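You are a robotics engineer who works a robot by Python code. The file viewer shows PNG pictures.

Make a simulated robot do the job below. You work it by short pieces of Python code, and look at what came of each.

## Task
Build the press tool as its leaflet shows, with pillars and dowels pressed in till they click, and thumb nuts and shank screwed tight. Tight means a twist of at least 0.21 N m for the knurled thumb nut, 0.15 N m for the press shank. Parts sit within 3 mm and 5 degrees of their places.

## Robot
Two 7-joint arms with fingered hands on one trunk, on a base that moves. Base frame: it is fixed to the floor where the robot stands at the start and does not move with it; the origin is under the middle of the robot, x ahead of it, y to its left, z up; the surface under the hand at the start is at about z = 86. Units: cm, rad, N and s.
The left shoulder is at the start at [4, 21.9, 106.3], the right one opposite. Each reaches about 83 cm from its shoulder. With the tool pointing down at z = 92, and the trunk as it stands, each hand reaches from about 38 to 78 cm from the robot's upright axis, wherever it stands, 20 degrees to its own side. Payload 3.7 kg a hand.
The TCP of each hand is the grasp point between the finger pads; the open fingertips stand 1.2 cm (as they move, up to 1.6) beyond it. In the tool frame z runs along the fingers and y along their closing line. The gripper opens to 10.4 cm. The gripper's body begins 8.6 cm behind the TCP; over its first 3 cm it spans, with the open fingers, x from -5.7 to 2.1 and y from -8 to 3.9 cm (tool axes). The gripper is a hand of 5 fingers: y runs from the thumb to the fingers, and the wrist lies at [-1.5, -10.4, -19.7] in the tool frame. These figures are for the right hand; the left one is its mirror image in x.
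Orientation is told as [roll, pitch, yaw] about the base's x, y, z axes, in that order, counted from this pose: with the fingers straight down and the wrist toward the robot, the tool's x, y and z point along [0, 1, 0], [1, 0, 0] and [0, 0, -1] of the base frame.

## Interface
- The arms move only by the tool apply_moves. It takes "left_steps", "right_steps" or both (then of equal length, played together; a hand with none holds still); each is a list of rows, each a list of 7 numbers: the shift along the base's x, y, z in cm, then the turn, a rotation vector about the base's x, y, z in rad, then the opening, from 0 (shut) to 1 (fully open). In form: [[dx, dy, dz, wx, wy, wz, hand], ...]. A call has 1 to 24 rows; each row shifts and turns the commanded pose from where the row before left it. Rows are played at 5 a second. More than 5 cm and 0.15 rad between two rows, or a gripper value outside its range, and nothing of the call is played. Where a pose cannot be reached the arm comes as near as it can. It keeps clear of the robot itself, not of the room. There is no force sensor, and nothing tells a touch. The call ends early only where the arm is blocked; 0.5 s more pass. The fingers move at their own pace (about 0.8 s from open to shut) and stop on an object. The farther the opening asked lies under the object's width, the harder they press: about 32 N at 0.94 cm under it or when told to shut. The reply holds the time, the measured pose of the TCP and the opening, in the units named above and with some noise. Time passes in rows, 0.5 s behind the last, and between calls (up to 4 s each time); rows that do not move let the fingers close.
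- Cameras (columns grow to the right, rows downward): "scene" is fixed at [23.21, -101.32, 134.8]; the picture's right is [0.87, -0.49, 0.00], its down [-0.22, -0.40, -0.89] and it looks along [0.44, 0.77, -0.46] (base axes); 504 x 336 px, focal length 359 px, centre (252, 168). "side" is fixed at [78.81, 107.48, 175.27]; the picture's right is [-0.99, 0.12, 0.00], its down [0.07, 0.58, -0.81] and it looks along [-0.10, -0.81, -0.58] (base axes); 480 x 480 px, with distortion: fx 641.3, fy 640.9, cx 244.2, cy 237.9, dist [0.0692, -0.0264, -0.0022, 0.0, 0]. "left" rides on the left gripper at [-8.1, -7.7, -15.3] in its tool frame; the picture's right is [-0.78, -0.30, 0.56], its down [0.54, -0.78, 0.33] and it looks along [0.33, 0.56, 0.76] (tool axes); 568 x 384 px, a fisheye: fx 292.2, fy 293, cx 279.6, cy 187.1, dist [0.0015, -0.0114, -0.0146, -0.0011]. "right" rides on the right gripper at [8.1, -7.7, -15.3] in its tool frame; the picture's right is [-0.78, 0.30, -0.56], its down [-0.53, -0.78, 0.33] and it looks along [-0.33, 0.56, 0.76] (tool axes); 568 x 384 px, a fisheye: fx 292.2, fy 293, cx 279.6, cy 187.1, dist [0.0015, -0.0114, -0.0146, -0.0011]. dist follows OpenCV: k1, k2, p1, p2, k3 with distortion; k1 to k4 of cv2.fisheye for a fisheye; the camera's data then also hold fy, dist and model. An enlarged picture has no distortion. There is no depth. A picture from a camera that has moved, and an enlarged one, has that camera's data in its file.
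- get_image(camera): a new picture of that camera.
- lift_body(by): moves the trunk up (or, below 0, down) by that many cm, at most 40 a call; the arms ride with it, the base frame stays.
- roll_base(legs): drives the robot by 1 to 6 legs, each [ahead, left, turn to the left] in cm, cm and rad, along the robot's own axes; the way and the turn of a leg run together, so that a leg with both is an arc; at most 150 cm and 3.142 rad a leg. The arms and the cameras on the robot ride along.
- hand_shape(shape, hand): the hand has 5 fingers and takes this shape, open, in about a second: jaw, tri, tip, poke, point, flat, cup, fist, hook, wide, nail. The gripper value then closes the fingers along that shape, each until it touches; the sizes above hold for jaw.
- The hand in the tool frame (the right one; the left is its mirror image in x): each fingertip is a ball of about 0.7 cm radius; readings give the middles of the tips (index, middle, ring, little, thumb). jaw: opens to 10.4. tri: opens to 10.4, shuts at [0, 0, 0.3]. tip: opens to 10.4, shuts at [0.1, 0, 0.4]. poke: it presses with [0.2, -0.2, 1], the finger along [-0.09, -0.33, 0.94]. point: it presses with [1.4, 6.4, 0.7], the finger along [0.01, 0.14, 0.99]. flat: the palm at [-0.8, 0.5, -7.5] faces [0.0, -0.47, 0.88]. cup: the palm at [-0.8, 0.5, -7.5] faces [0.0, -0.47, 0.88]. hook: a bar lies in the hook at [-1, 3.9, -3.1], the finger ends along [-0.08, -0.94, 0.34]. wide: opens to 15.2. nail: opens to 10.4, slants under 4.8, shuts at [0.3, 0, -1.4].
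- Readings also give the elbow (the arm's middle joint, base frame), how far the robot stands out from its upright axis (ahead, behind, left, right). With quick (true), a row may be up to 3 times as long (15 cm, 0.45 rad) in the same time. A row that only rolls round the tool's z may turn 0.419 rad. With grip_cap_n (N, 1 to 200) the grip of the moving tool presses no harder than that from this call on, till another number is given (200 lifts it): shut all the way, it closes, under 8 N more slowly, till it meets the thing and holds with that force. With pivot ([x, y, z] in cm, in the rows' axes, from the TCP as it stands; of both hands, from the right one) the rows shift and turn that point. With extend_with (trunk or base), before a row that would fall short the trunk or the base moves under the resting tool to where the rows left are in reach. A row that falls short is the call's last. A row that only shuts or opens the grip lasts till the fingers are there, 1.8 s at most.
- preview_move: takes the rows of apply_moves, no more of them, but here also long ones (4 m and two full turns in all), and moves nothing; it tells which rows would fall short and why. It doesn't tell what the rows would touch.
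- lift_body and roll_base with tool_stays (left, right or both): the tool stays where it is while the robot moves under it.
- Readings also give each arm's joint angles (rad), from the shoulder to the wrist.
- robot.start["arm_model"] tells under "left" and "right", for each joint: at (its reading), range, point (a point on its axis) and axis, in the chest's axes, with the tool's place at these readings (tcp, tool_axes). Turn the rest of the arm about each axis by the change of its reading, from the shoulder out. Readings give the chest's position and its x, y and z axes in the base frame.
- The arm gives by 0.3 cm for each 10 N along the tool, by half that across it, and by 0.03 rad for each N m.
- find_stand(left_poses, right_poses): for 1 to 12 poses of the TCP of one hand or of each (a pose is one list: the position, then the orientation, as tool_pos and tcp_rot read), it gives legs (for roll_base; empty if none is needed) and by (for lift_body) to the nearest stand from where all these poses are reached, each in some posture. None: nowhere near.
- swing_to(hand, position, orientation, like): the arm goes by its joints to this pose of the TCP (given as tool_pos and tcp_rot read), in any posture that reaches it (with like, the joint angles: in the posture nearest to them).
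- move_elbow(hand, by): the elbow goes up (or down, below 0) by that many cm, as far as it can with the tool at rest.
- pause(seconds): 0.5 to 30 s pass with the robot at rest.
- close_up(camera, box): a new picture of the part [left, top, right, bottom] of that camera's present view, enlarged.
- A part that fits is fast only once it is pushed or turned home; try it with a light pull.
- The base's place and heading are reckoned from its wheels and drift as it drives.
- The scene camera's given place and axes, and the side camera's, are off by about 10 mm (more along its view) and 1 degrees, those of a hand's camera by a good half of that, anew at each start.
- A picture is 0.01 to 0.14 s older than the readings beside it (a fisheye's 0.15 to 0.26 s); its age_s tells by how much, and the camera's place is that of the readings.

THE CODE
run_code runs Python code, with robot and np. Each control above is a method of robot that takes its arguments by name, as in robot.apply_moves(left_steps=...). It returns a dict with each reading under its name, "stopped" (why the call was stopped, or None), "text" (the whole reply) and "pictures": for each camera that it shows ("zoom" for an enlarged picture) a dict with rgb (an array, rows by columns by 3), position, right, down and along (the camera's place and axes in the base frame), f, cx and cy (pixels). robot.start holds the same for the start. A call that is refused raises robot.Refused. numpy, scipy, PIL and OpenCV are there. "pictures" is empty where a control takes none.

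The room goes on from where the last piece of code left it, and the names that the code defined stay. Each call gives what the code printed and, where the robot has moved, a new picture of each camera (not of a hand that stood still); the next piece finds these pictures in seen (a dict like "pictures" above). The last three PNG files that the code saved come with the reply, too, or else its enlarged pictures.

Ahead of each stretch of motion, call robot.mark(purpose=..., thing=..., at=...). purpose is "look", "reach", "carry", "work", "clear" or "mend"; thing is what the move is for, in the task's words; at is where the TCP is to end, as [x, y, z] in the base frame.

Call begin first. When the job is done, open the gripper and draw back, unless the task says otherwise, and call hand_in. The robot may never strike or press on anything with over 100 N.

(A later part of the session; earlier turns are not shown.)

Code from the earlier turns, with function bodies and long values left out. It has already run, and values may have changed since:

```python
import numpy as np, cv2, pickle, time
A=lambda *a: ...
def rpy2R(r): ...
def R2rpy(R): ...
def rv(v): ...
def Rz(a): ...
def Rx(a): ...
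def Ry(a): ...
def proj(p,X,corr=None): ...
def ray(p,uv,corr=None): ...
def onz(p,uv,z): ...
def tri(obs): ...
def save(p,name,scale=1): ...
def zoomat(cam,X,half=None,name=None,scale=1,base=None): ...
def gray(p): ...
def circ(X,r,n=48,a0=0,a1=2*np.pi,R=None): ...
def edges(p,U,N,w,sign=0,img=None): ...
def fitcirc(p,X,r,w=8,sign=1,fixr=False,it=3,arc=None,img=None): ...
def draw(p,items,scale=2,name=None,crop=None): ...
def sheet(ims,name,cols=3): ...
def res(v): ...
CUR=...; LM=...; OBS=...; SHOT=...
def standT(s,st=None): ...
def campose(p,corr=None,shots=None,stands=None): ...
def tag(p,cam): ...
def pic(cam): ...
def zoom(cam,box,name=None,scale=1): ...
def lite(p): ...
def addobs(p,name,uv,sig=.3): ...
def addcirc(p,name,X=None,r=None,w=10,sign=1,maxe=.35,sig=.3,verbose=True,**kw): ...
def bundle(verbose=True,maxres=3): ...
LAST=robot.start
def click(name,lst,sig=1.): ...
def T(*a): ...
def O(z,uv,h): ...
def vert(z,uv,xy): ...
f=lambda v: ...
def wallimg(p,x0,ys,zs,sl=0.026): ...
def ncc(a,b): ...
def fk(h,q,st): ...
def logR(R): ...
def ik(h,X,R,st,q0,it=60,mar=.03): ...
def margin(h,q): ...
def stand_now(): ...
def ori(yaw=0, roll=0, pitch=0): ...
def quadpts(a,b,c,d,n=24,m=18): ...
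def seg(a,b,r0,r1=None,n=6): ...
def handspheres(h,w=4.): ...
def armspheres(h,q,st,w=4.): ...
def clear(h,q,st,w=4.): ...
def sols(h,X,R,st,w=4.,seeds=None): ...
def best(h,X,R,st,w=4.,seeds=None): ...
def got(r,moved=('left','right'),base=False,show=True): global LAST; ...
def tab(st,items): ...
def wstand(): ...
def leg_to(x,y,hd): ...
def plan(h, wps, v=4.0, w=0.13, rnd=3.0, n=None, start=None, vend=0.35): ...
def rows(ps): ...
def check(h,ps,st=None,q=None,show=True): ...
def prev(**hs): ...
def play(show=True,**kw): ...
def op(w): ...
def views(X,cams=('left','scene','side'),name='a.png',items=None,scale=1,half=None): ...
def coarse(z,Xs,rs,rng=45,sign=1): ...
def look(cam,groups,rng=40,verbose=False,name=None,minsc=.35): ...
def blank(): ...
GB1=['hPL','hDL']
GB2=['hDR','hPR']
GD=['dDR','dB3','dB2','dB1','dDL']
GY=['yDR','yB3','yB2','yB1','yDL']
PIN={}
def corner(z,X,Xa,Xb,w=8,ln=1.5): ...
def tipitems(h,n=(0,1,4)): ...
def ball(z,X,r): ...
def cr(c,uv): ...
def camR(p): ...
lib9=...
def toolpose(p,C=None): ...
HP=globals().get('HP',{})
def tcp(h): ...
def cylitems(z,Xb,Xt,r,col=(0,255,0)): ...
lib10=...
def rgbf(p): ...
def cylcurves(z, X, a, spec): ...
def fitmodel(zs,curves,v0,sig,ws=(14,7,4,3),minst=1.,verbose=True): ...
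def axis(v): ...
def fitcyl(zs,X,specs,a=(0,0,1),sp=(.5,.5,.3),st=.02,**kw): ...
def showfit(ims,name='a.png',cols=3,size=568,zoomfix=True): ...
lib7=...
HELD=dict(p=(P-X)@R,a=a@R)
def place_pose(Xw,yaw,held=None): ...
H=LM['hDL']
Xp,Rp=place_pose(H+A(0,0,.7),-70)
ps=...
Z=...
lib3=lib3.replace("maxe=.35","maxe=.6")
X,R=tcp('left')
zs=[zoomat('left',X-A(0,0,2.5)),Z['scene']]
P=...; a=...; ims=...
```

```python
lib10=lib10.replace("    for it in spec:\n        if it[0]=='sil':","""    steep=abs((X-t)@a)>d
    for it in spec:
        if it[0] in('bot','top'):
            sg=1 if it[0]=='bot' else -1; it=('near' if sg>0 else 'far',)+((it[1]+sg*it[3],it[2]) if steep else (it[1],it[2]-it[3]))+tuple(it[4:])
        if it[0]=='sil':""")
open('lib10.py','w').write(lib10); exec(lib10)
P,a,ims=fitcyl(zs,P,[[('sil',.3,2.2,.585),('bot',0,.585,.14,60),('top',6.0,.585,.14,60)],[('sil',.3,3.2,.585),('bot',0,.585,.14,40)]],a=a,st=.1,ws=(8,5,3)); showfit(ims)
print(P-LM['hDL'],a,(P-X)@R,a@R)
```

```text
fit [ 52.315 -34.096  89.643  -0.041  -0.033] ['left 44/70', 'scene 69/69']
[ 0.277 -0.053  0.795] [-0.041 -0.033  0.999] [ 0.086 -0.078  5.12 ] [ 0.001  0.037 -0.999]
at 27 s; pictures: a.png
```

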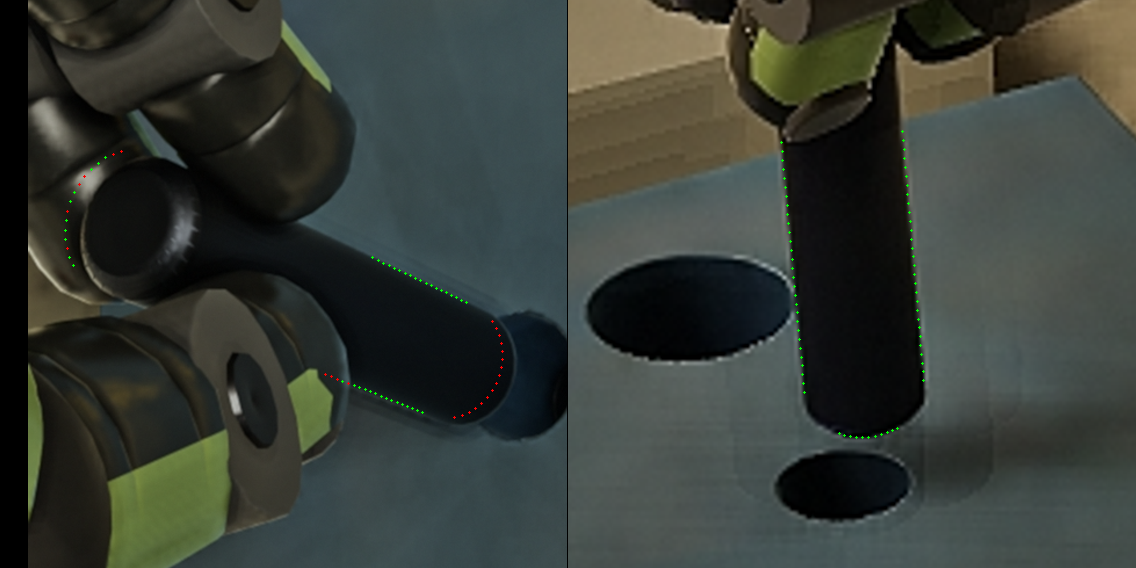

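```python
zs=[zoomat('left',X-A(0,0,2.5)),zoomat('scene',P+A(0,0,1))]
print(np.abs(zs[1]['rgb'].astype(int)-Z['scene']['rgb']).mean(),zs[1]['cx'],Z['scene']['cx'],zs[0]['age_s'],zs[1]['age_s'])
P,a,ims=fitcyl(zs,P-A(.03,0,.08),[[('sil',.3,2.2,.585),('bot',0,.585,.14,60),('top',6.0,.585,.14,60)],[('sil',.3,3.2,.585),('bot',0,.585,.14,40)]],a=a,st=.1,ws=(8,5,3))
for z,it in ims: it.append(('loop',circ(LM['hDL'],.63),(255,255,0)))
showfit(ims,size=900)
print(P-LM['hDL'],a,(P-X)@R,a@R)
```

```text
16.79409761589821 438.0 444.0 0.258 0.044
fit [ 52.316 -34.085  89.4    -0.035  -0.032] ['left 66/70', 'scene 68/69']
[ 0.277 -0.042  0.552] [-0.035 -0.032  0.999] [ 0.078 -0.093  5.362] [ 0.007  0.038 -0.999]
at 27 s; pictures: a.png
```

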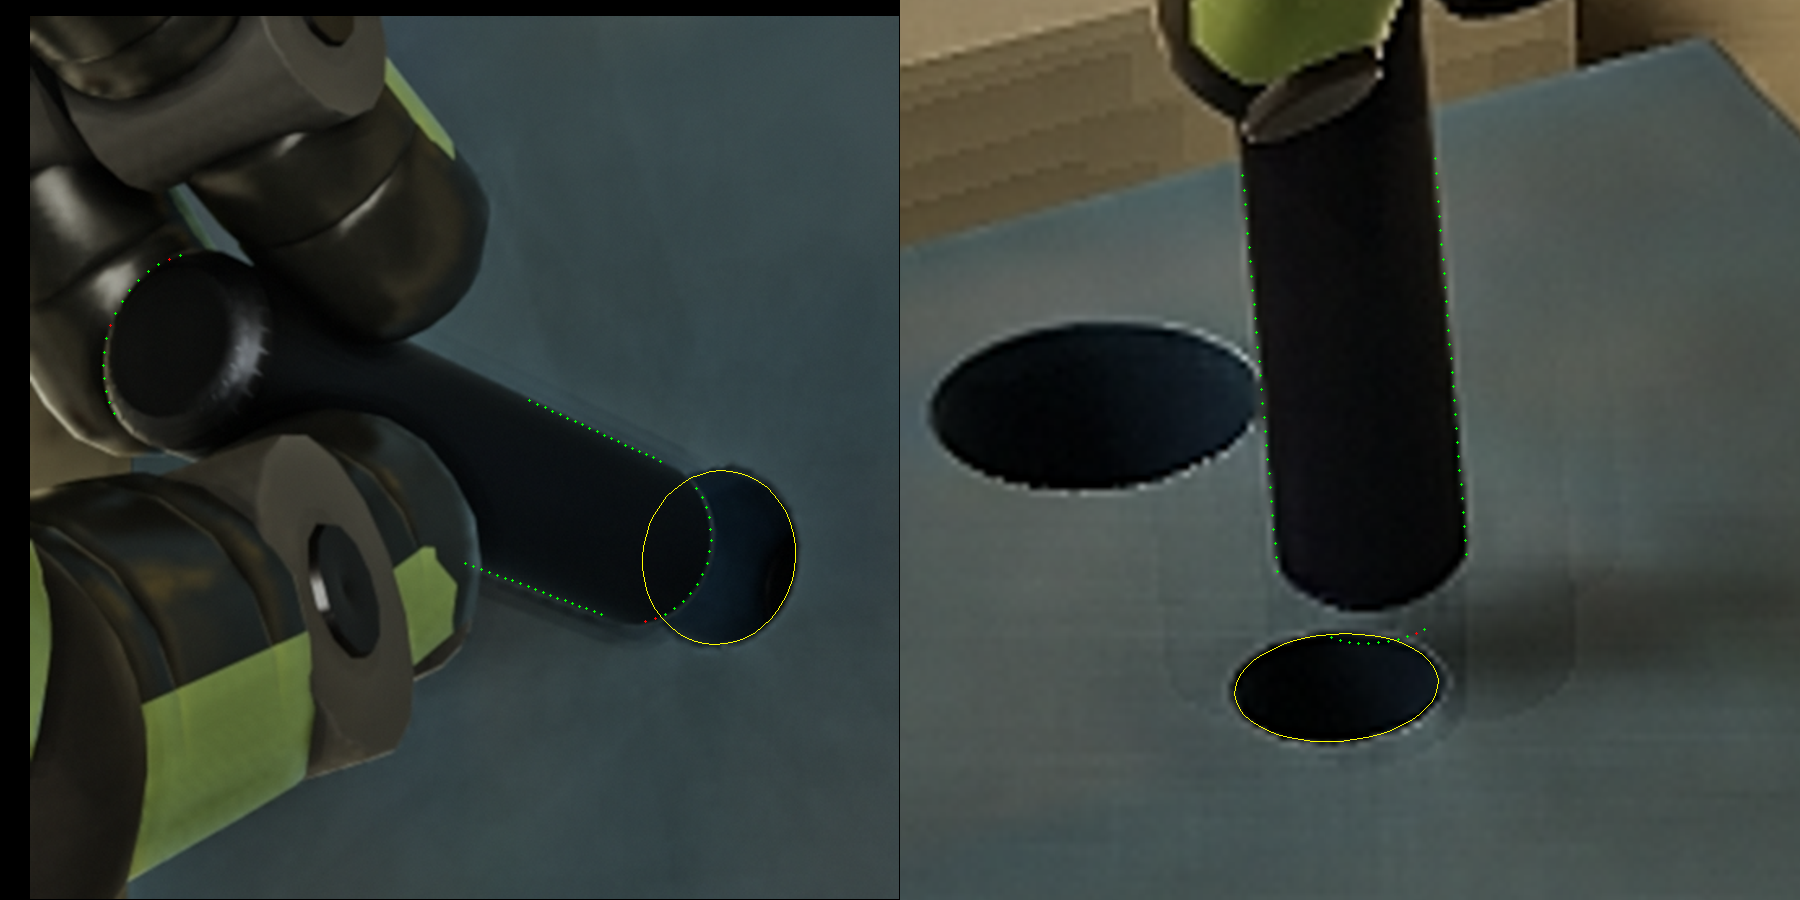

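```python
old=CUR['left']; OBS[:]=[o for o in OBS if o[0].get('shot')!=old]
r=got(robot.pause(seconds=.5),moved=['left']); print(HP[old]['position'],pic('left')['position'],LAST['left_fingertips'])
ims=look('left',[GB2,['hPL'],GY],rng=50); sd=bundle(verbose=False); X,R=tcp('left'); print(X,SHOT[CUR['left']])
zs=[zoomat('left',X-A(0,0,2.5)),zoomat('scene',P+A(0,0,1))]
P,a,ims=fitcyl(zs,LM['hDL']+A(.27,-.04,.8),[[('sil',.3,2.2,.585),('bot',0,.585,.14,60),('top',6.0,.585,.14,60)],[('sil',.3,3.2,.585),('bot',0,.585,.14,40)]],a=a,st=.1,ws=(8,5,3))
for z,it in ims: it.append(('loop',circ(LM['hDL'],.63),(255,255,0)))
showfit(ims,size=700)
print(P-LM['hDL'],a,(P-X)@R,a@R)
```

```text
t 27.2 stopped None chest [18.68, -1.08, 122.39]
  left [52.44, -33.59, 94.79] [0.049, -0.02, -1.219] w 0.41 q [1.292, 0.517, -1.518, 1.97, 0.698, -1.304, 1.114] elb [66.39, 0.66, 114.56]
[ 41.24 -29.41 109.37] [ 41.24 -29.41 109.36] [[-0.86, 0.51, 0.34], [0.87, 0.85, 0.43], [2.48, -0.42, -6.51], [3.72, -0.59, -7.07], [-0.02, -1.12, 0.16]]
left score 0.99 hDR(0.01,0.02) hPR(0.01,0.04)
left score 0.99 hPL(0.03,-0.06)
left score 0.99 yDR(-0.01,0.10) yB3(0.01,0.10) yB2(0.03,0.10) yB1(0.04,0.10) yDL(0.06,0.10)
[ 52.114 -34.063  94.72 ] [-0.001 -0.     0.001 -0.118  0.05   0.084]
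fit [ 52.317 -34.076  89.614  -0.042  -0.032] ['left 33/70', 'scene 69/69']
[ 0.279 -0.032  0.78 ] [-0.042 -0.031  0.999] [-0.07  -0.023  5.11 ] [ 0.     0.036 -0.999]
at 27 s; pictures: scene, side, a.png
```

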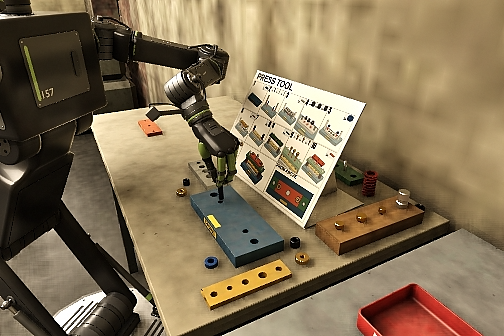

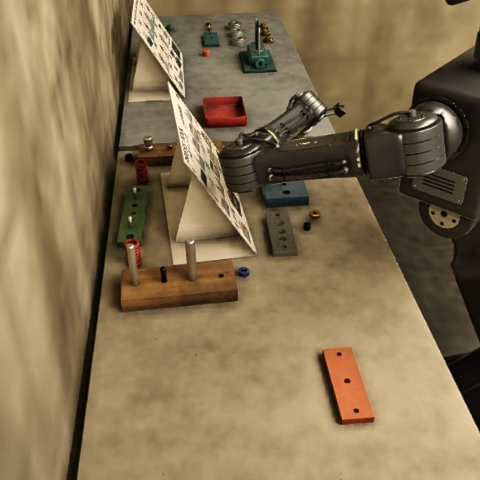

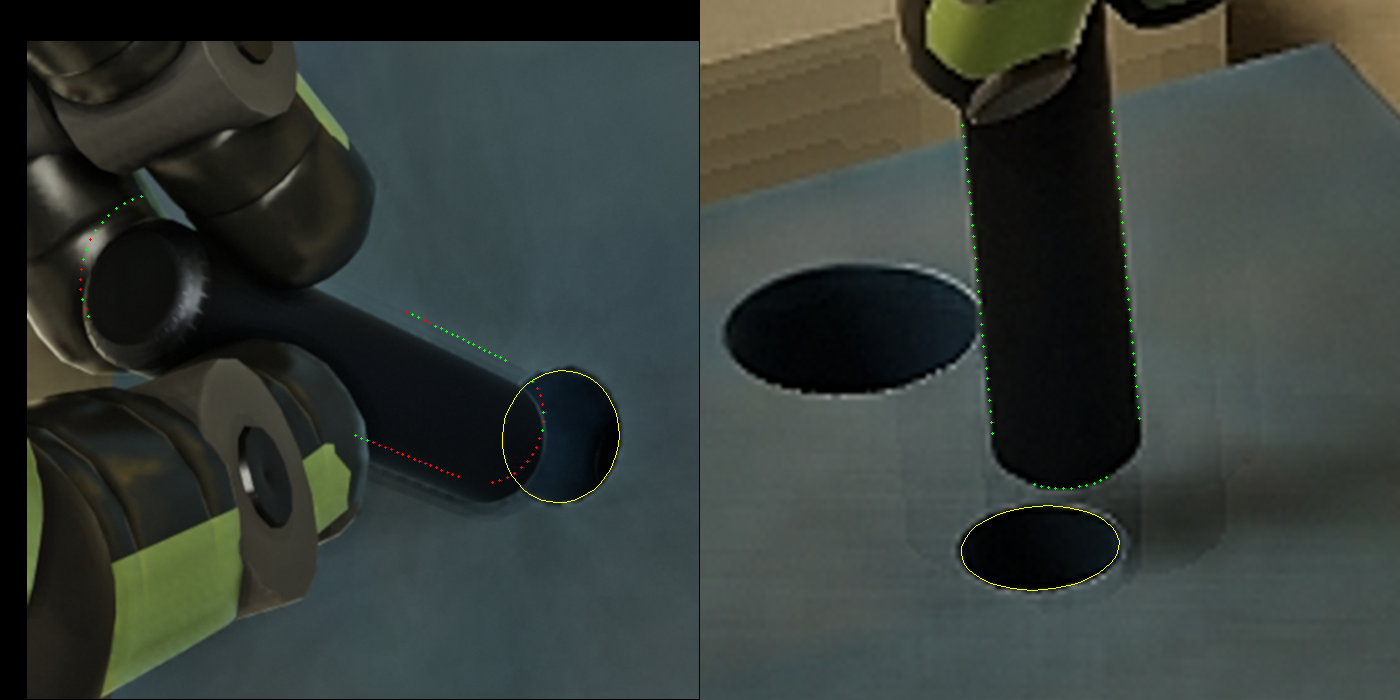

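```python
lib7=lib7.replace("def play(show=True,hold=2,**kw):","def play(show=True,hold=0,rest=True,**kw):").replace("        if r['stopped']: print('STOPPED',r['stopped']); break\n    return r","        if r['stopped']: print('STOPPED',r['stopped']); break\n    if rest: got(robot.pause(seconds=.5),show=False)\n    return r")
open('lib7.py','w').write(lib7); exec(lib7); exec(lib9)
OBS[:]=[o for o in OBS if o[0].get('shot') not in('l8','l12','l13','l14') or o[0].get('shot')==CUR['left']]
print(CUR,sorted({o[0].get('shot','') for o in OBS}))
P,a,ims=fitcyl(zs,LM['hDL']+A(.22,.12,.75),[[('sil',.3,2.2,.585),('bot',0,.585,.14,60),('top',6.0,.585,.14,60)],[('sil',.3,3.2,.585),('bot',0,.585,.14,40)]],a=a,st=.1,ws=(10,5,3))
for z,it in ims: it.append(('loop',circ(LM['hDL'],.63),(255,255,0)))
showfit(ims,size=700)
print(P-LM['hDL'],a,(P-X)@R,a@R)
```

```text
{'stand': 1, 'left': 'l14', 'right': 'r14'} ['', 'l0', 'l10', 'l14', 'l2', 'l3', 'l4', 'r0', 'r2', 'r3']
fit [ 52.382 -33.93   89.509  -0.042  -0.028] ['left 66/70', 'scene 69/69']
[0.345 0.115 0.674] [-0.042 -0.028  0.999] [ 0.036 -0.141  5.218] [ 0.001  0.032 -0.999]
at 27 s; pictures: a.png
```

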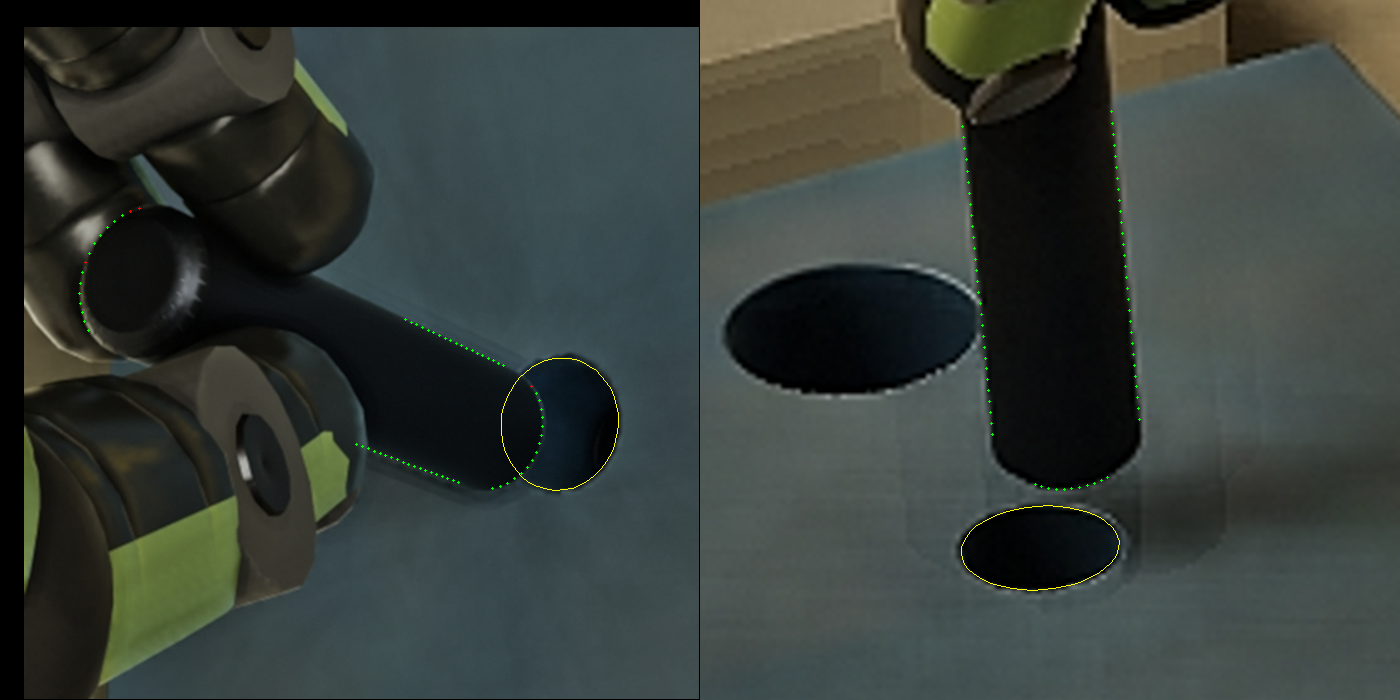

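```python
def align(h,P,a,T):
    X,R=tcp(h); dR=rv(np.cross(a,[0,0,1.])); return T-dR@(P-X),dR@R
HELD=dict(p=(P-X)@R,a=a@R)
Xn,Rn=align('left',P,a,LM['hDL']+A(0,0,.3)); play(left=plan('left',[(Xn,Rn,None,.5)],rnd=0,n=2))
SPD=[[('sil',.3,2.2,.585),('bot',0,.585,.14,60),('top',6.0,.585,.14,60)],[('sil',.4,3.2,.585)]]
def measpin(h,groups,hole,specs,cams=None,ws=(10,5,3),rh=None,dz=2.5):
    look(h,groups,rng=40); bundle(verbose=False); X,R=tcp(h); P=X+R@HELD['p']; a=R@HELD['a']
    zs=[zoomat(c,P+A(0,0,dz if c==h else 1)) for c in (cams or (h,'scene'))]
    P,a,ims=fitcyl(zs,P,specs,a=a,st=.1,ws=ws)
    for z,it in ims: it.append(('loop',circ(hole,rh or .63),(255,255,0)))
    showfit(ims,size=600); HELD.update(p=(P-X)@R,a=a@R); print('off',P-hole,'tilt',a[:2],'held',HELD['p'],HELD['a'],'tcp',X); return P,a
P,a=measpin('left',[GB2,['hPL'],GY],LM['hDL'],SPD)
```

```text
t 28.0 stopped None chest [18.7, -1.04, 122.39]
  left [52.12, -33.81, 94.33] [0.007, -0.036, -1.218] w 0.41 q [1.265, 0.539, -1.508, 1.981, 0.682, -1.26, 1.126] elb [66.29, 1.36, 113.83]
  ! ["left joints allow a turn about the tool's z of: [3.665, -2.094]"]
left score 0.99 hDR(0.12,-0.27) hPR(0.11,-0.29)
left score 0.99 hPL(0.13,-0.19)
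left score 0.99 yDR(0.09,-0.33) yB3(0.08,-0.33) yB2(0.06,-0.33) yB1(0.05,-0.33) yDL(0.03,-0.33)
fit [ 52.019 -34.039  89.077  -0.002  -0.004] ['left 48/70', 'scene 55/56']
off [-0.019  0.006  0.242] tilt [-0.002 -0.004] held [ 0.022 -0.185  5.221] [ 0.004  0.039 -0.999] tcp [ 51.962 -34.057  94.301]
at 29 s; pictures: scene, left, side, a.png
```

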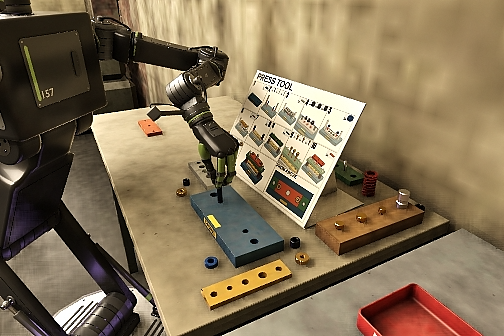

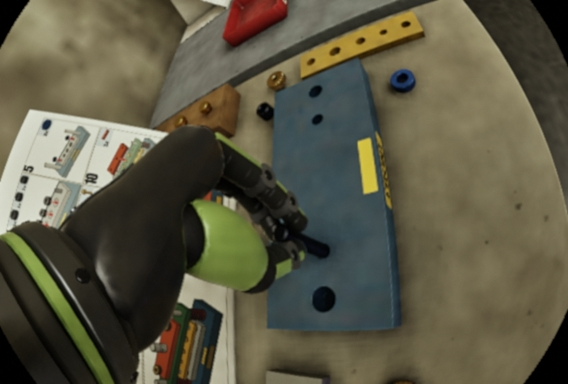

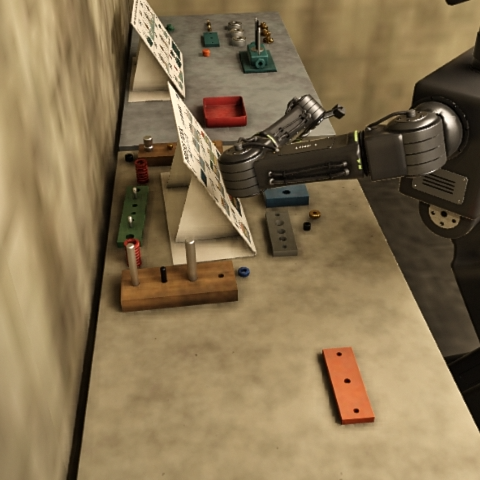

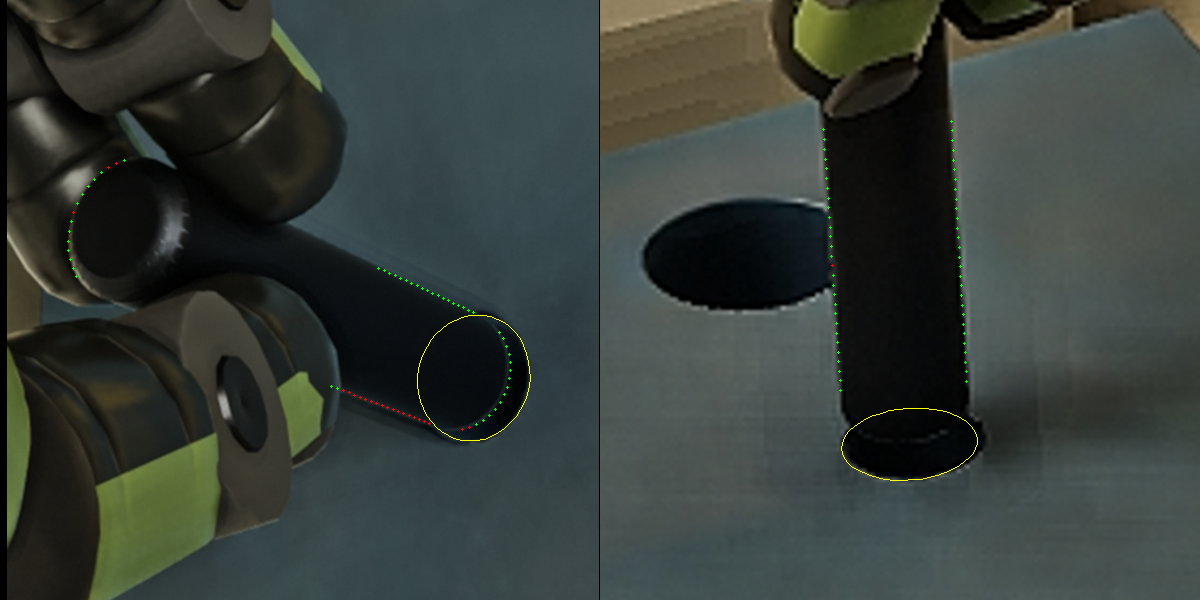

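```python
robot.mark(purpose='work',thing='dowel',at=[52.0,-34.05,91.9])
play(left=[[0.01,0,-.3,0,0,0,0],[0,0,-.3,0,0,0,0],[0,0,-.45,0,0,0,0],[0,0,-.45,0,0,0,0],[0,0,-.45,0,0,0,0],[0,0,-.35,0,0,0,0]]); print(LAST['left_fingertips'])
look('left',[GB2,['hPL'],GY]); bundle(verbose=False); X,R=tcp('left'); print(X)
H=LM['hDL']; zs=[zoomat('left',X),zoomat('scene',X)]
P,a,ims=fitcyl(zs,A(H[0],H[1],(X+R@HELD['p'])[2]+6),[[('top',0,.585,.14,70),('sil',-3,-3.7,.585)],[('sil',-2.2,-3.7,.585)]],sp=(.05,.05,1),ws=(16,8,4,3)); print(P-H); showfit(ims,size=600)
```

```text
t 30.1 stopped None chest [18.74, -0.86, 122.19]
  left [52.31, -33.56, 92.44] [0.007, -0.041, -1.219] w 0.47 q [1.225, 0.541, -1.525, 1.96, 0.632, -1.227, 1.129] elb [66.07, 1.8, 112.87]
  ! ["left joints allow a turn about the tool's z of: [3.665, -2.094]"]
[[-0.86, 0.51, 0.34], [0.9, 0.86, 0.28], [2.48, -0.42, -6.51], [3.72, -0.59, -7.07], [-0.02, -1.12, 0.16]]
left score 0.99 hDR(0.04,-0.11) hPR(0.05,-0.11)
left score 0.99 hPL(-0.01,-0.16)
left score 0.99 yDR(0.06,-0.10) yB3(0.07,-0.11) yB2(0.07,-0.12) yB1(0.08,-0.12) yDL(0.08,-0.13)
[ 52.136 -34.067  92.423]
fit [ 52.148 -34.033  93.401   0.002   0.008] ['left 27/33', 'scene 28/30']
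[0.057 0.009 4.559]
at 31 s; pictures: scene, left, side, a.png
```

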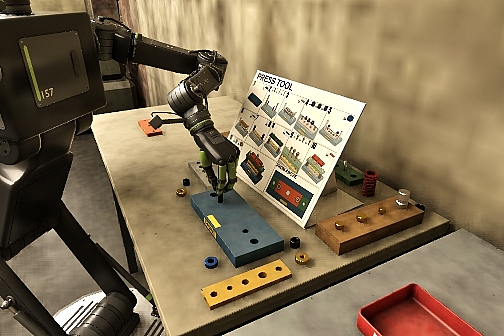

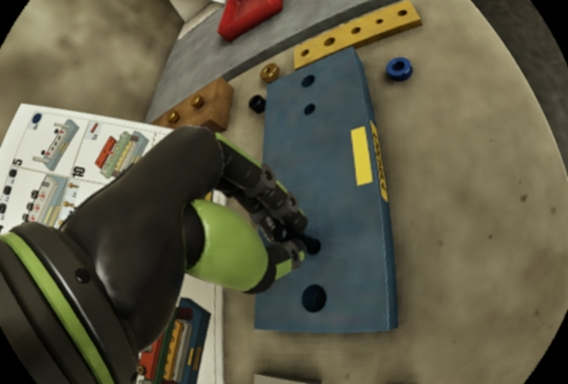

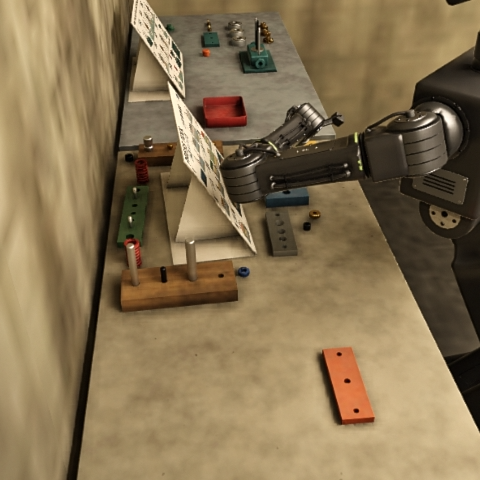

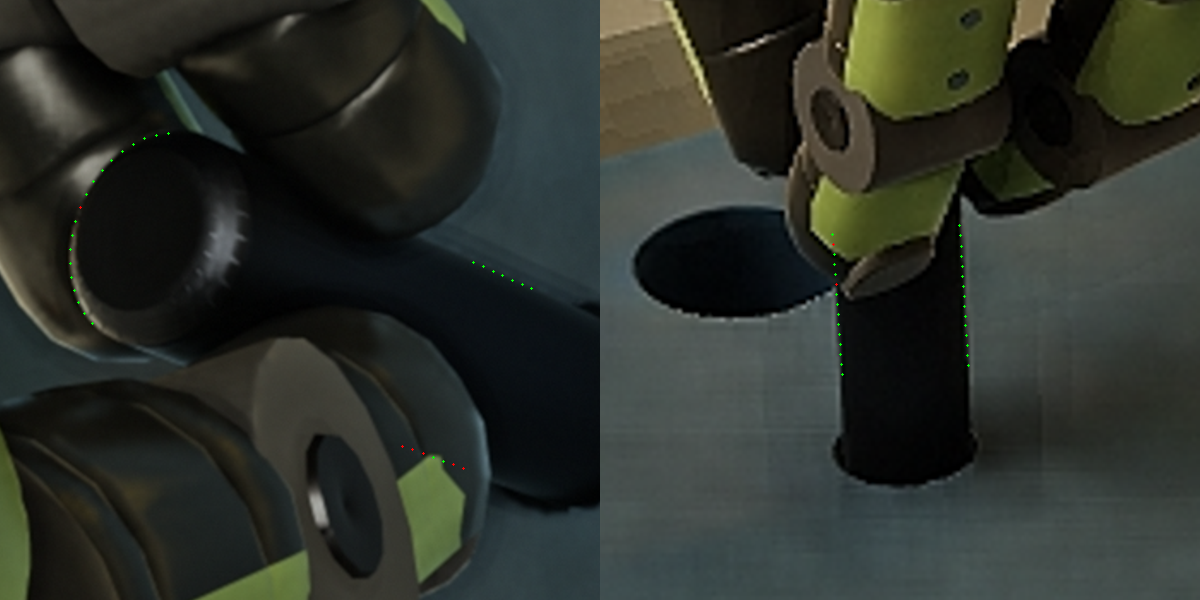

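```python
robot.mark(purpose='clear',thing='dowel',at=[52.1,-34,98])
play(left=[[0,0,.35,0,0,0,op(.8)],[0,0,0,0,0,0,op(2.8)],[0,0,0,0,0,0,op(2.8)]],rest=False,show=False)
D=PIN['dow2']; Rg=ori(-128); Xg=A(D[0],D[1],92.1)-Rg@A(0,.1,0); X,R=tcp('left')
robot.mark(purpose='reach',thing='second dowel',at=list(map(float,Xg)))
ps=plan('left',[(X+A(0,0,5),None,None,2.5),((59.5,-14,102),ori(-103),None),((68,2,103),ori(-122),None),((80,4,103.5),Rg,None),(Xg+A(0,0,11),None,None),(Xg+A(0,0,8.8),None,None,2)],rnd=4); check('left',ps)
if prev(left=ps):
    play(left=ps); look('left',[GB1,GD,['rk1']],rng=50); bundle(verbose=False); X,R=tcp('left'); print(X-Xg,logR(R@Rg.T))
    zs=[zoomat(c,D-A(0,0,1.5)) for c in('left','side')]
    SPR=[('sil',-.3,-3.3,.585),('top',0,.585,.14,60),('near',-3.6,.585,40)]
    P,a,ims=fitcyl(zs,D,SPR,sp=(.5,.5,.05),st=.02); print('dowel in tool',(P-X)@R); showfit(ims)
```

```text
left 19 rows {'leaf': (3.4, 12), 'wall': (2.36, 19), 'chest': (11.79, 0), 'armz': (106.77, 0), '-err': (-0.02, 19), 'jm': (0.25, 8)} q [ 1.391  1.323 -1.382  1.107  2.168 -1.598 -1.616] elb [ 66.648  24.42  120.878]
preview: ['every row is in reach']
t 37.1 stopped None chest [18.83, -0.76, 122.4]
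  left [84.22, 2.44, 100.83] [-0.001, -0.003, -2.222] w 3.01 q [1.372, 1.316, -1.36, 1.091, 2.164, -1.6, -1.621] elb [66.3, 24.75, 120.9]
  ! ["left joints allow a turn about the tool's z of: [1.396, -4.363]"]
left score 0.87 hPL(0.20,0.31) hDL(0.18,0.30)
left score 0.99 dDR(0.17,0.27) dB3(0.18,0.25) dB2(0.18,0.23) dB1(0.19,0.21) dDL(0.19,0.19)
left score 0.94 rk1(0.13,0.12)
[ 0.125 -0.098  8.678] [0.001 0.002 0.004]
fit [84.167  1.924 92.796  0.004 -0.029] ['left 74/87', 'side 87/87']
dowel in tool [-0.137  0.024  7.983]
at 38 s; pictures: scene, left, side, a.png
```

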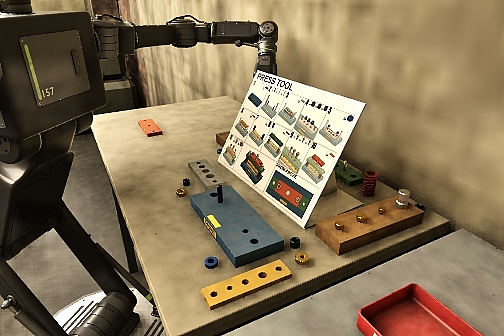

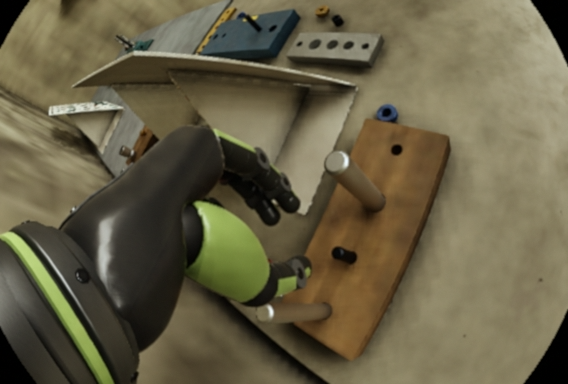

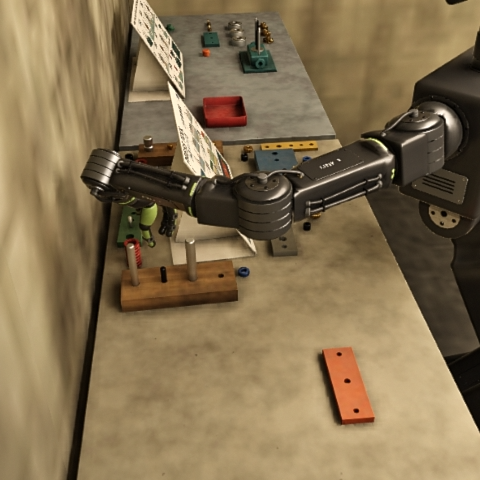

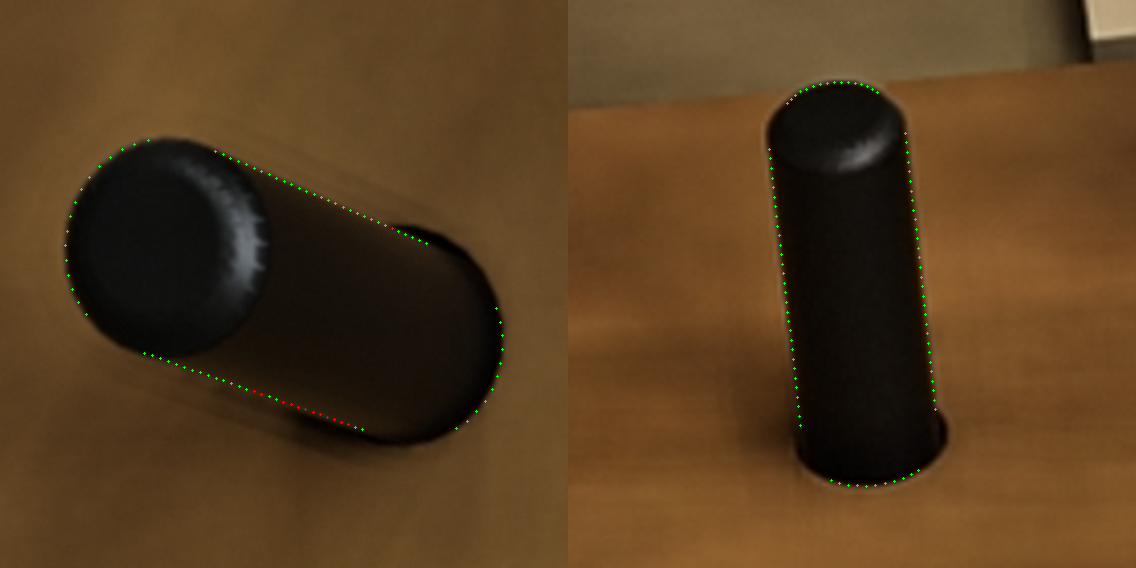

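```python
OBS[:]=[o for o in OBS if not(o[0].get('shot')==CUR['left'] and o[1]=='hDL')]
D=P.copy(); Xg=A(D[0],D[1]+.02,92.1)-Rg@A(0,.06,0)
play(left=plan('left',[(Xg+A(0,0,4),Rg,op(2.8)),(Xg,None,None,2.5)],rnd=1))
look('left',[['rk1'],GD],rng=50); bundle(verbose=False); X,R=tcp('left')
z=zoomat('left',D-A(0,0,1.5)); P,a,ims=fitcyl([z],D,SPR,sp=(.5,.5,.03),st=.01,a=a); t=(P-X)@R; print('dowel in tool',t); showfit(ims)
if abs(t[0])<.12 and abs(t[1]-.06)<.15 and abs(t[2]+.72)<.25:
    play(left=[[0,0,0,0,0,0,0.]],grip_cap_n=6,hold=1); print(LAST['left_fingertips']); views(X,cams=('left','side'),name='b.png')
```

```text
t 39.1 stopped None chest [18.84, -0.78, 122.4]
  left [83.97, 2.65, 92.13] [-0.002, -0.006, -2.23] w 3.01 q [1.169, 1.272, -1.379, 1.035, 2.222, -1.445, -1.775] elb [66.53, 23.95, 118.68]
  ! ["left joints allow a turn about the tool's z of: [1.396, -1.222]"]
left score 0.94 rk1(0.19,0.04)
left score 0.99 dDR(0.24,0.08) dB3(0.25,0.07) dB2(0.24,0.07) dB1(0.24,0.06) dDL(0.24,0.05)
fit [84.173  1.972 92.844 -0.005 -0.026] ['left 72/87']
dowel in tool [ 0.29   0.004 -0.794]
at 40 s; pictures: scene, left, side, a.png
```

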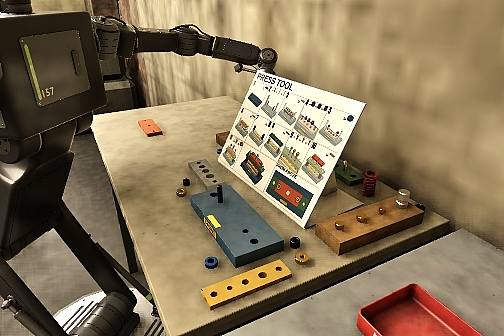

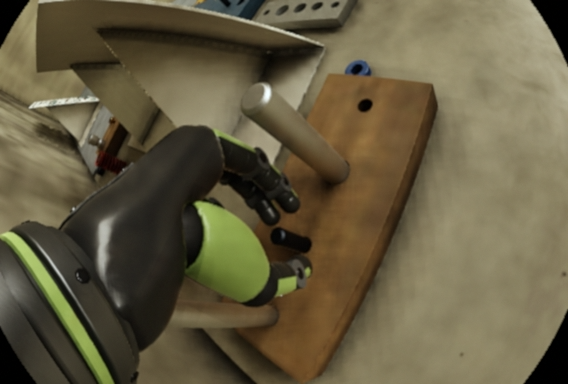

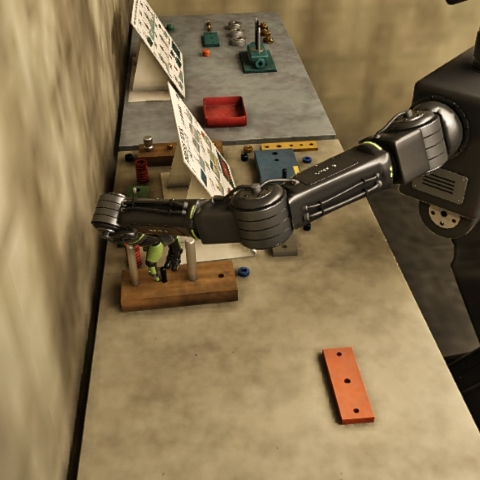

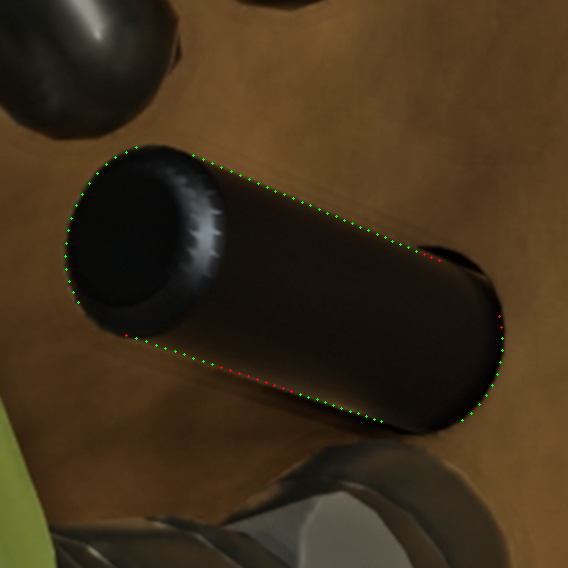

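```python
d=R@A(t[0],t[1]-.06,0)
play(left=[[d[0],d[1],0,0,0,0,op(2.7)],[0,0,0,0,0,0,op(2.3)],[0,0,0,0,0,0,0.]],grip_cap_n=6,hold=1); print(LAST['left_fingertips'])
Z=views(X,cams=('left','side'),name='b.png',scale=1.3)
```

```text
t 41.7 stopped None chest [18.83, -0.78, 122.4]
  left [84.26, 2.56, 92.09] [-0.002, -0.004, -2.228] w 0.41 q [1.171, 1.262, -1.375, 1.016, 2.217, -1.452, -1.778] elb [66.66, 23.43, 118.31]
  ! ["left joints allow a turn about the tool's z of: [1.396, -1.222]"]
[[-0.93, 0.47, 0.46], [0.87, 0.81, 0.36], [2.49, -0.73, -6.13], [3.63, -0.6, -6.76], [-0.01, -1.21, 0.32]]
at 42 s; pictures: scene, left, side, b.png
```

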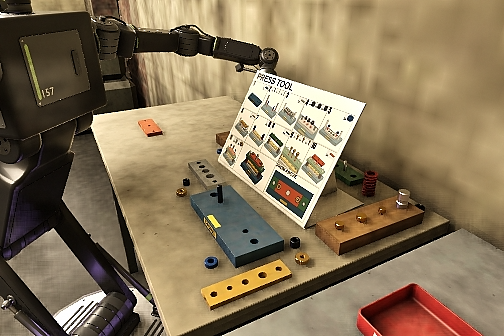

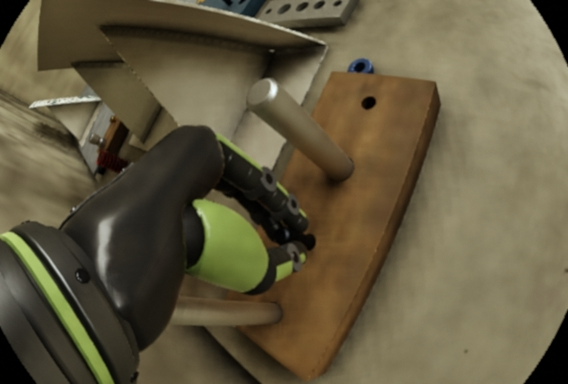

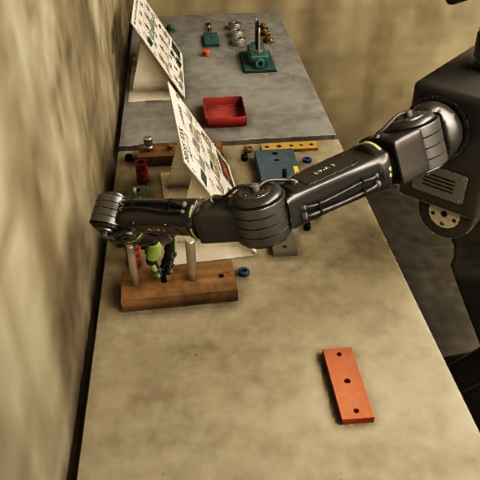

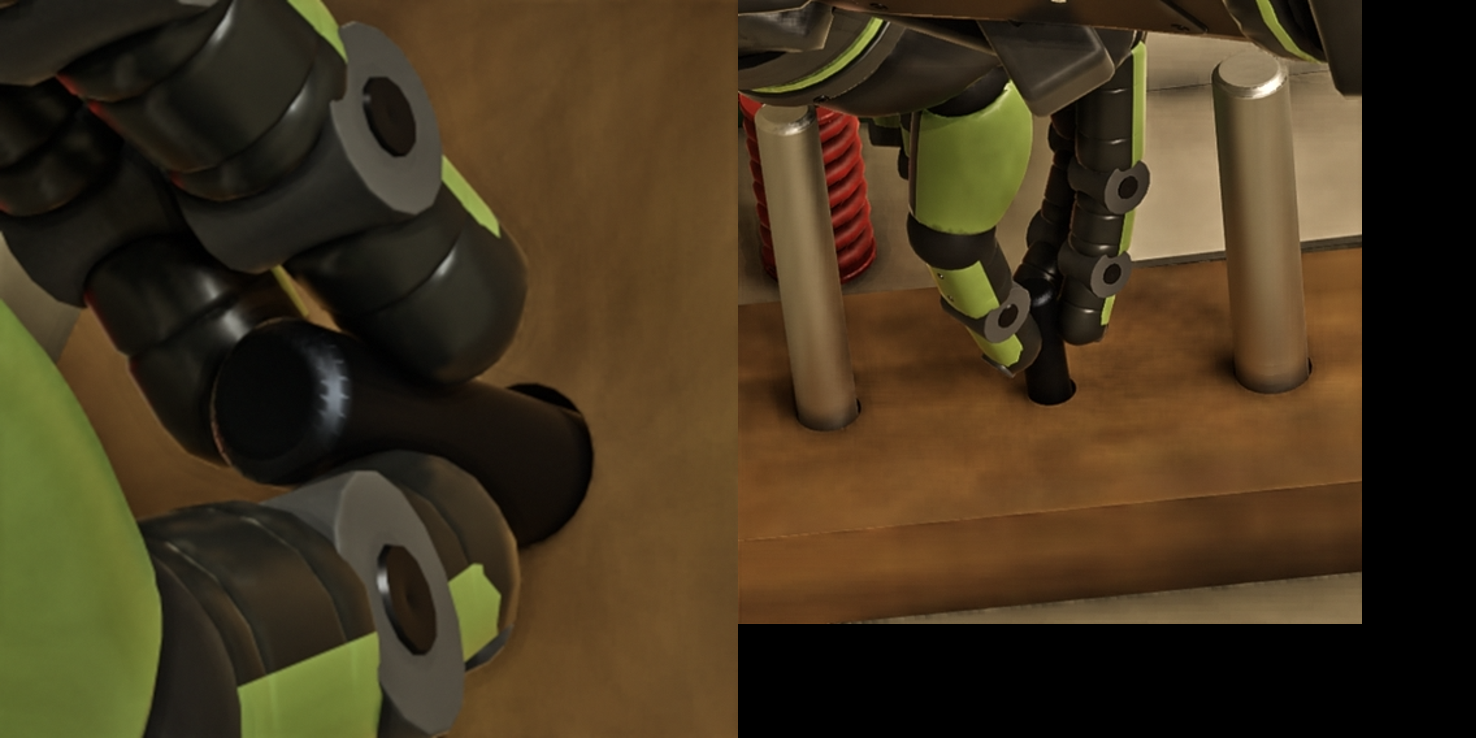

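```python
X,R=tcp('left'); H=LM['hDR']; HELD=dict(p=A(0,-.15,5.25),a=A(0,.02,-1)); Xp,Rp=place_pose(H+A(0,0,.8),-70)
robot.mark(purpose='carry',thing='second dowel',at=list(map(float,Xp)))
ps=plan('left',[(X+A(0,0,3),None,None,1.2),(X+A(0,.5,14.5),None,None,3),((70,3,106.5),ori(-124),None),((59.5,-14,103),ori(-103),None),(Xp+A(.5,5,6.5),Rp,None),(Xp+A(0,0,3),None,None),(Xp,None,None,2)],rnd=3); check('left',ps)
if prev(left=ps):
    play(left=ps); print(LAST['left_fingertips'])
    P,a=measpin('left',[['hPR'],['hPL'],GY],LM['hDR'],[SPD[0],[('sil',.4,3.2,.585),('bot',0,.585,.14,40)]],ws=(20,10,5,3))
```

```text
left 27 rows {'leaf': (3.75, 13), 'wall': (2.03, 6), 'chest': (8.23, 27), 'armz': (106.67, 0), '-err': (-0.02, 1), 'jm': (0.26, 16)} q [ 1.34   0.153 -1.506  1.361  0.82  -1.116  0.939] elb [ 60.857  -9.502 115.327]
preview: ['every row is in reach']
t 45.6 stopped None chest [18.74, -0.79, 121.98]
  left [63.07, -8.11, 104.5] [0.003, -0.004, -1.91] w 0.13 q [1.36, 1.525, -1.274, 2.175, 1.908, -1.063, -0.508] elb [62.9, 30.3, 121.85]
  ! ["left joints allow a turn about the tool's z of: [2.967, -0.873]"]
t 49.4 stopped None chest [18.74, -1.03, 121.99]
  left [52.17, -47.12, 94.98] [0.004, -0.019, -1.213] w 0.2 q [1.389, 0.171, -1.555, 1.388, 0.859, -1.101, 0.97] elb [61.02, -9.43, 116.49]
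  ! ["left joints allow a turn about the tool's z of: [1.396, -1.396]"]
[[-0.95, 0.37, 0.39], [0.92, 0.81, 0.35], [2.48, -0.47, -6.34], [3.7, -0.73, -6.86], [-0.02, -1.12, 0.3]]
left score 0.99 hPR(-0.02,-0.03)
left ['hPL'] out of view
left score 1.00 yDR(-0.03,-0.01) yB3(-0.03,-0.02) yB2(-0.03,-0.02) yB1(-0.03,-0.03) yDL(-0.03,-0.03)
fit [ 51.95  -47.436  89.629   0.01    0.009] ['left 67/70', 'scene 64/67']
off [ 0.105 -0.205  0.825] tilt [0.01  0.009] held [ 0.004 -0.072  5.274] [ 0.017  0.016 -1.   ] tcp [ 51.91  -47.412  94.904]
at 50 s; pictures: scene, left, side, a.png
```

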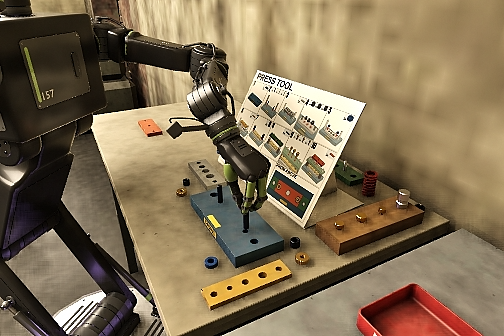

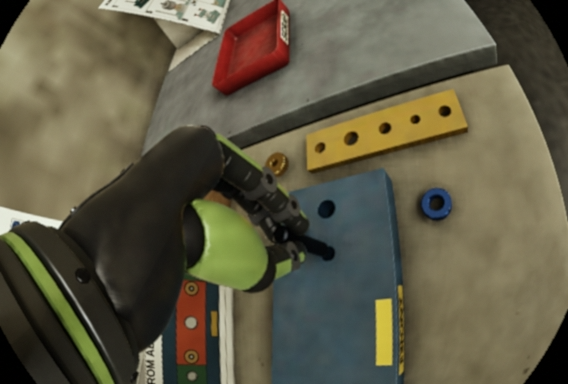

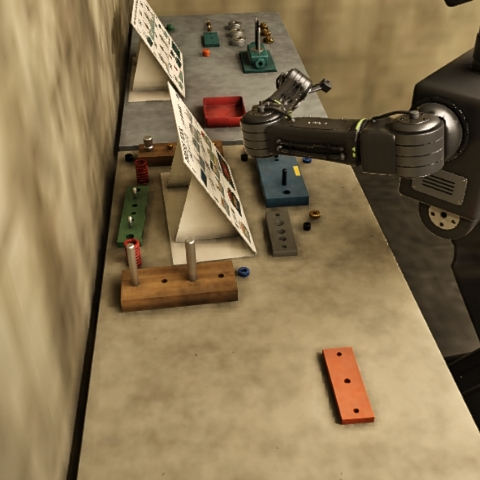

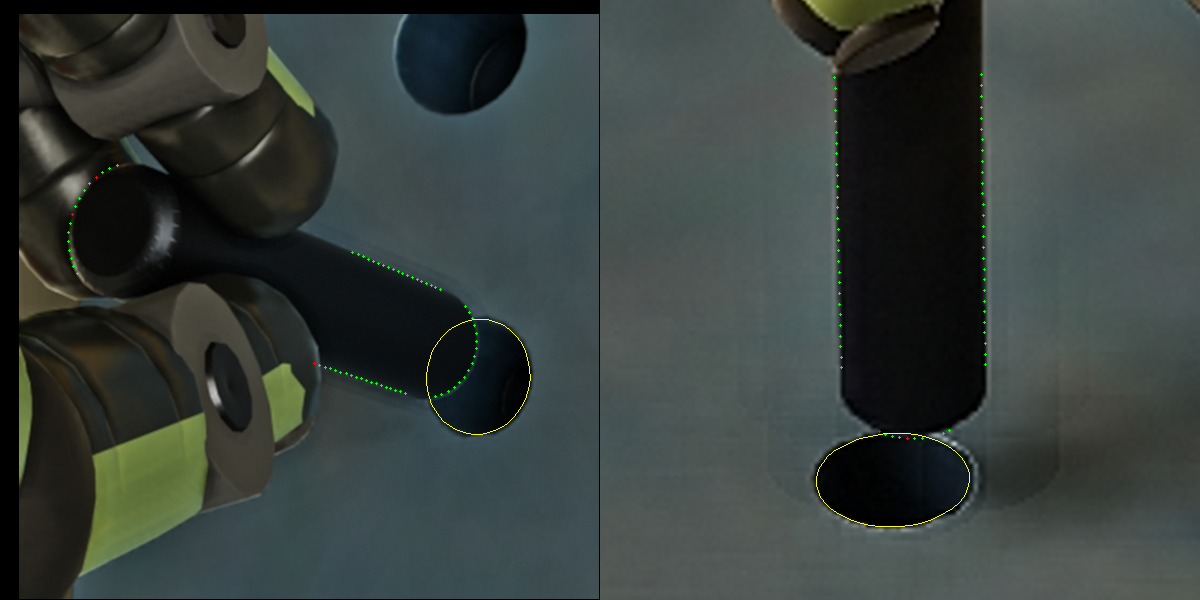

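```python
Xn,Rn=align('left',P,a,LM['hDR']+A(0,0,.3)); play(left=plan('left',[(Xn,Rn,None,.5)],rnd=0,n=2),show=False)
P,a=measpin('left',[['hPR'],GY],LM['hDR'],SPD); o=P-LM['hDR']
if np.hypot(*o[:2])<.13 and np.hypot(*a[:2])<.025:
    robot.mark(purpose='work',thing='second dowel',at=[51.85,-47.2,92.3])
    play(left=[[-o[0],-o[1],-.2,0,0,0,0],[0,0,-.3,0,0,0,0],[0,0,-.45,0,0,0,0],[0,0,-.45,0,0,0,0],[0,0,-.4,0,0,0,0],[0,0,-(o[2]-.05),0,0,0,0]]); print(LAST['left_fingertips'])
    look('left',[['hPR'],GY]); bundle(verbose=False); X,R=tcp('left'); print(X)
    H=LM['hDR']; zs=[zoomat('left',X),zoomat('scene',X)]
    P,a,ims=fitcyl(zs,A(H[0],H[1],(X+R@HELD['p'])[2]+6),[[('top',0,.585,.14,70),('sil',-3,-3.7,.585)],[('sil',-2.2,-3.7,.585)]],sp=(.05,.05,1),ws=(16,8,4,3)); print(P-H); showfit(ims,size=600,name='b.png')
```

```text
left score 0.99 hPR(-0.10,0.09)
left score 0.99 yDR(-0.11,0.08) yB3(-0.11,0.08) yB2(-0.12,0.08) yB1(-0.12,0.08) yDL(-0.13,0.07)
fit [ 51.837 -47.064  89.13    0.014  -0.002] ['left 63/70', 'scene 56/56']
off [-0.015  0.167  0.325] tilt [ 0.014 -0.002] held [-0.002 -0.063  5.336] [ 0.026  0.019 -0.999] tcp [ 51.773 -47.087  94.465]
at 51 s; pictures: scene, left, side, a.png
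```

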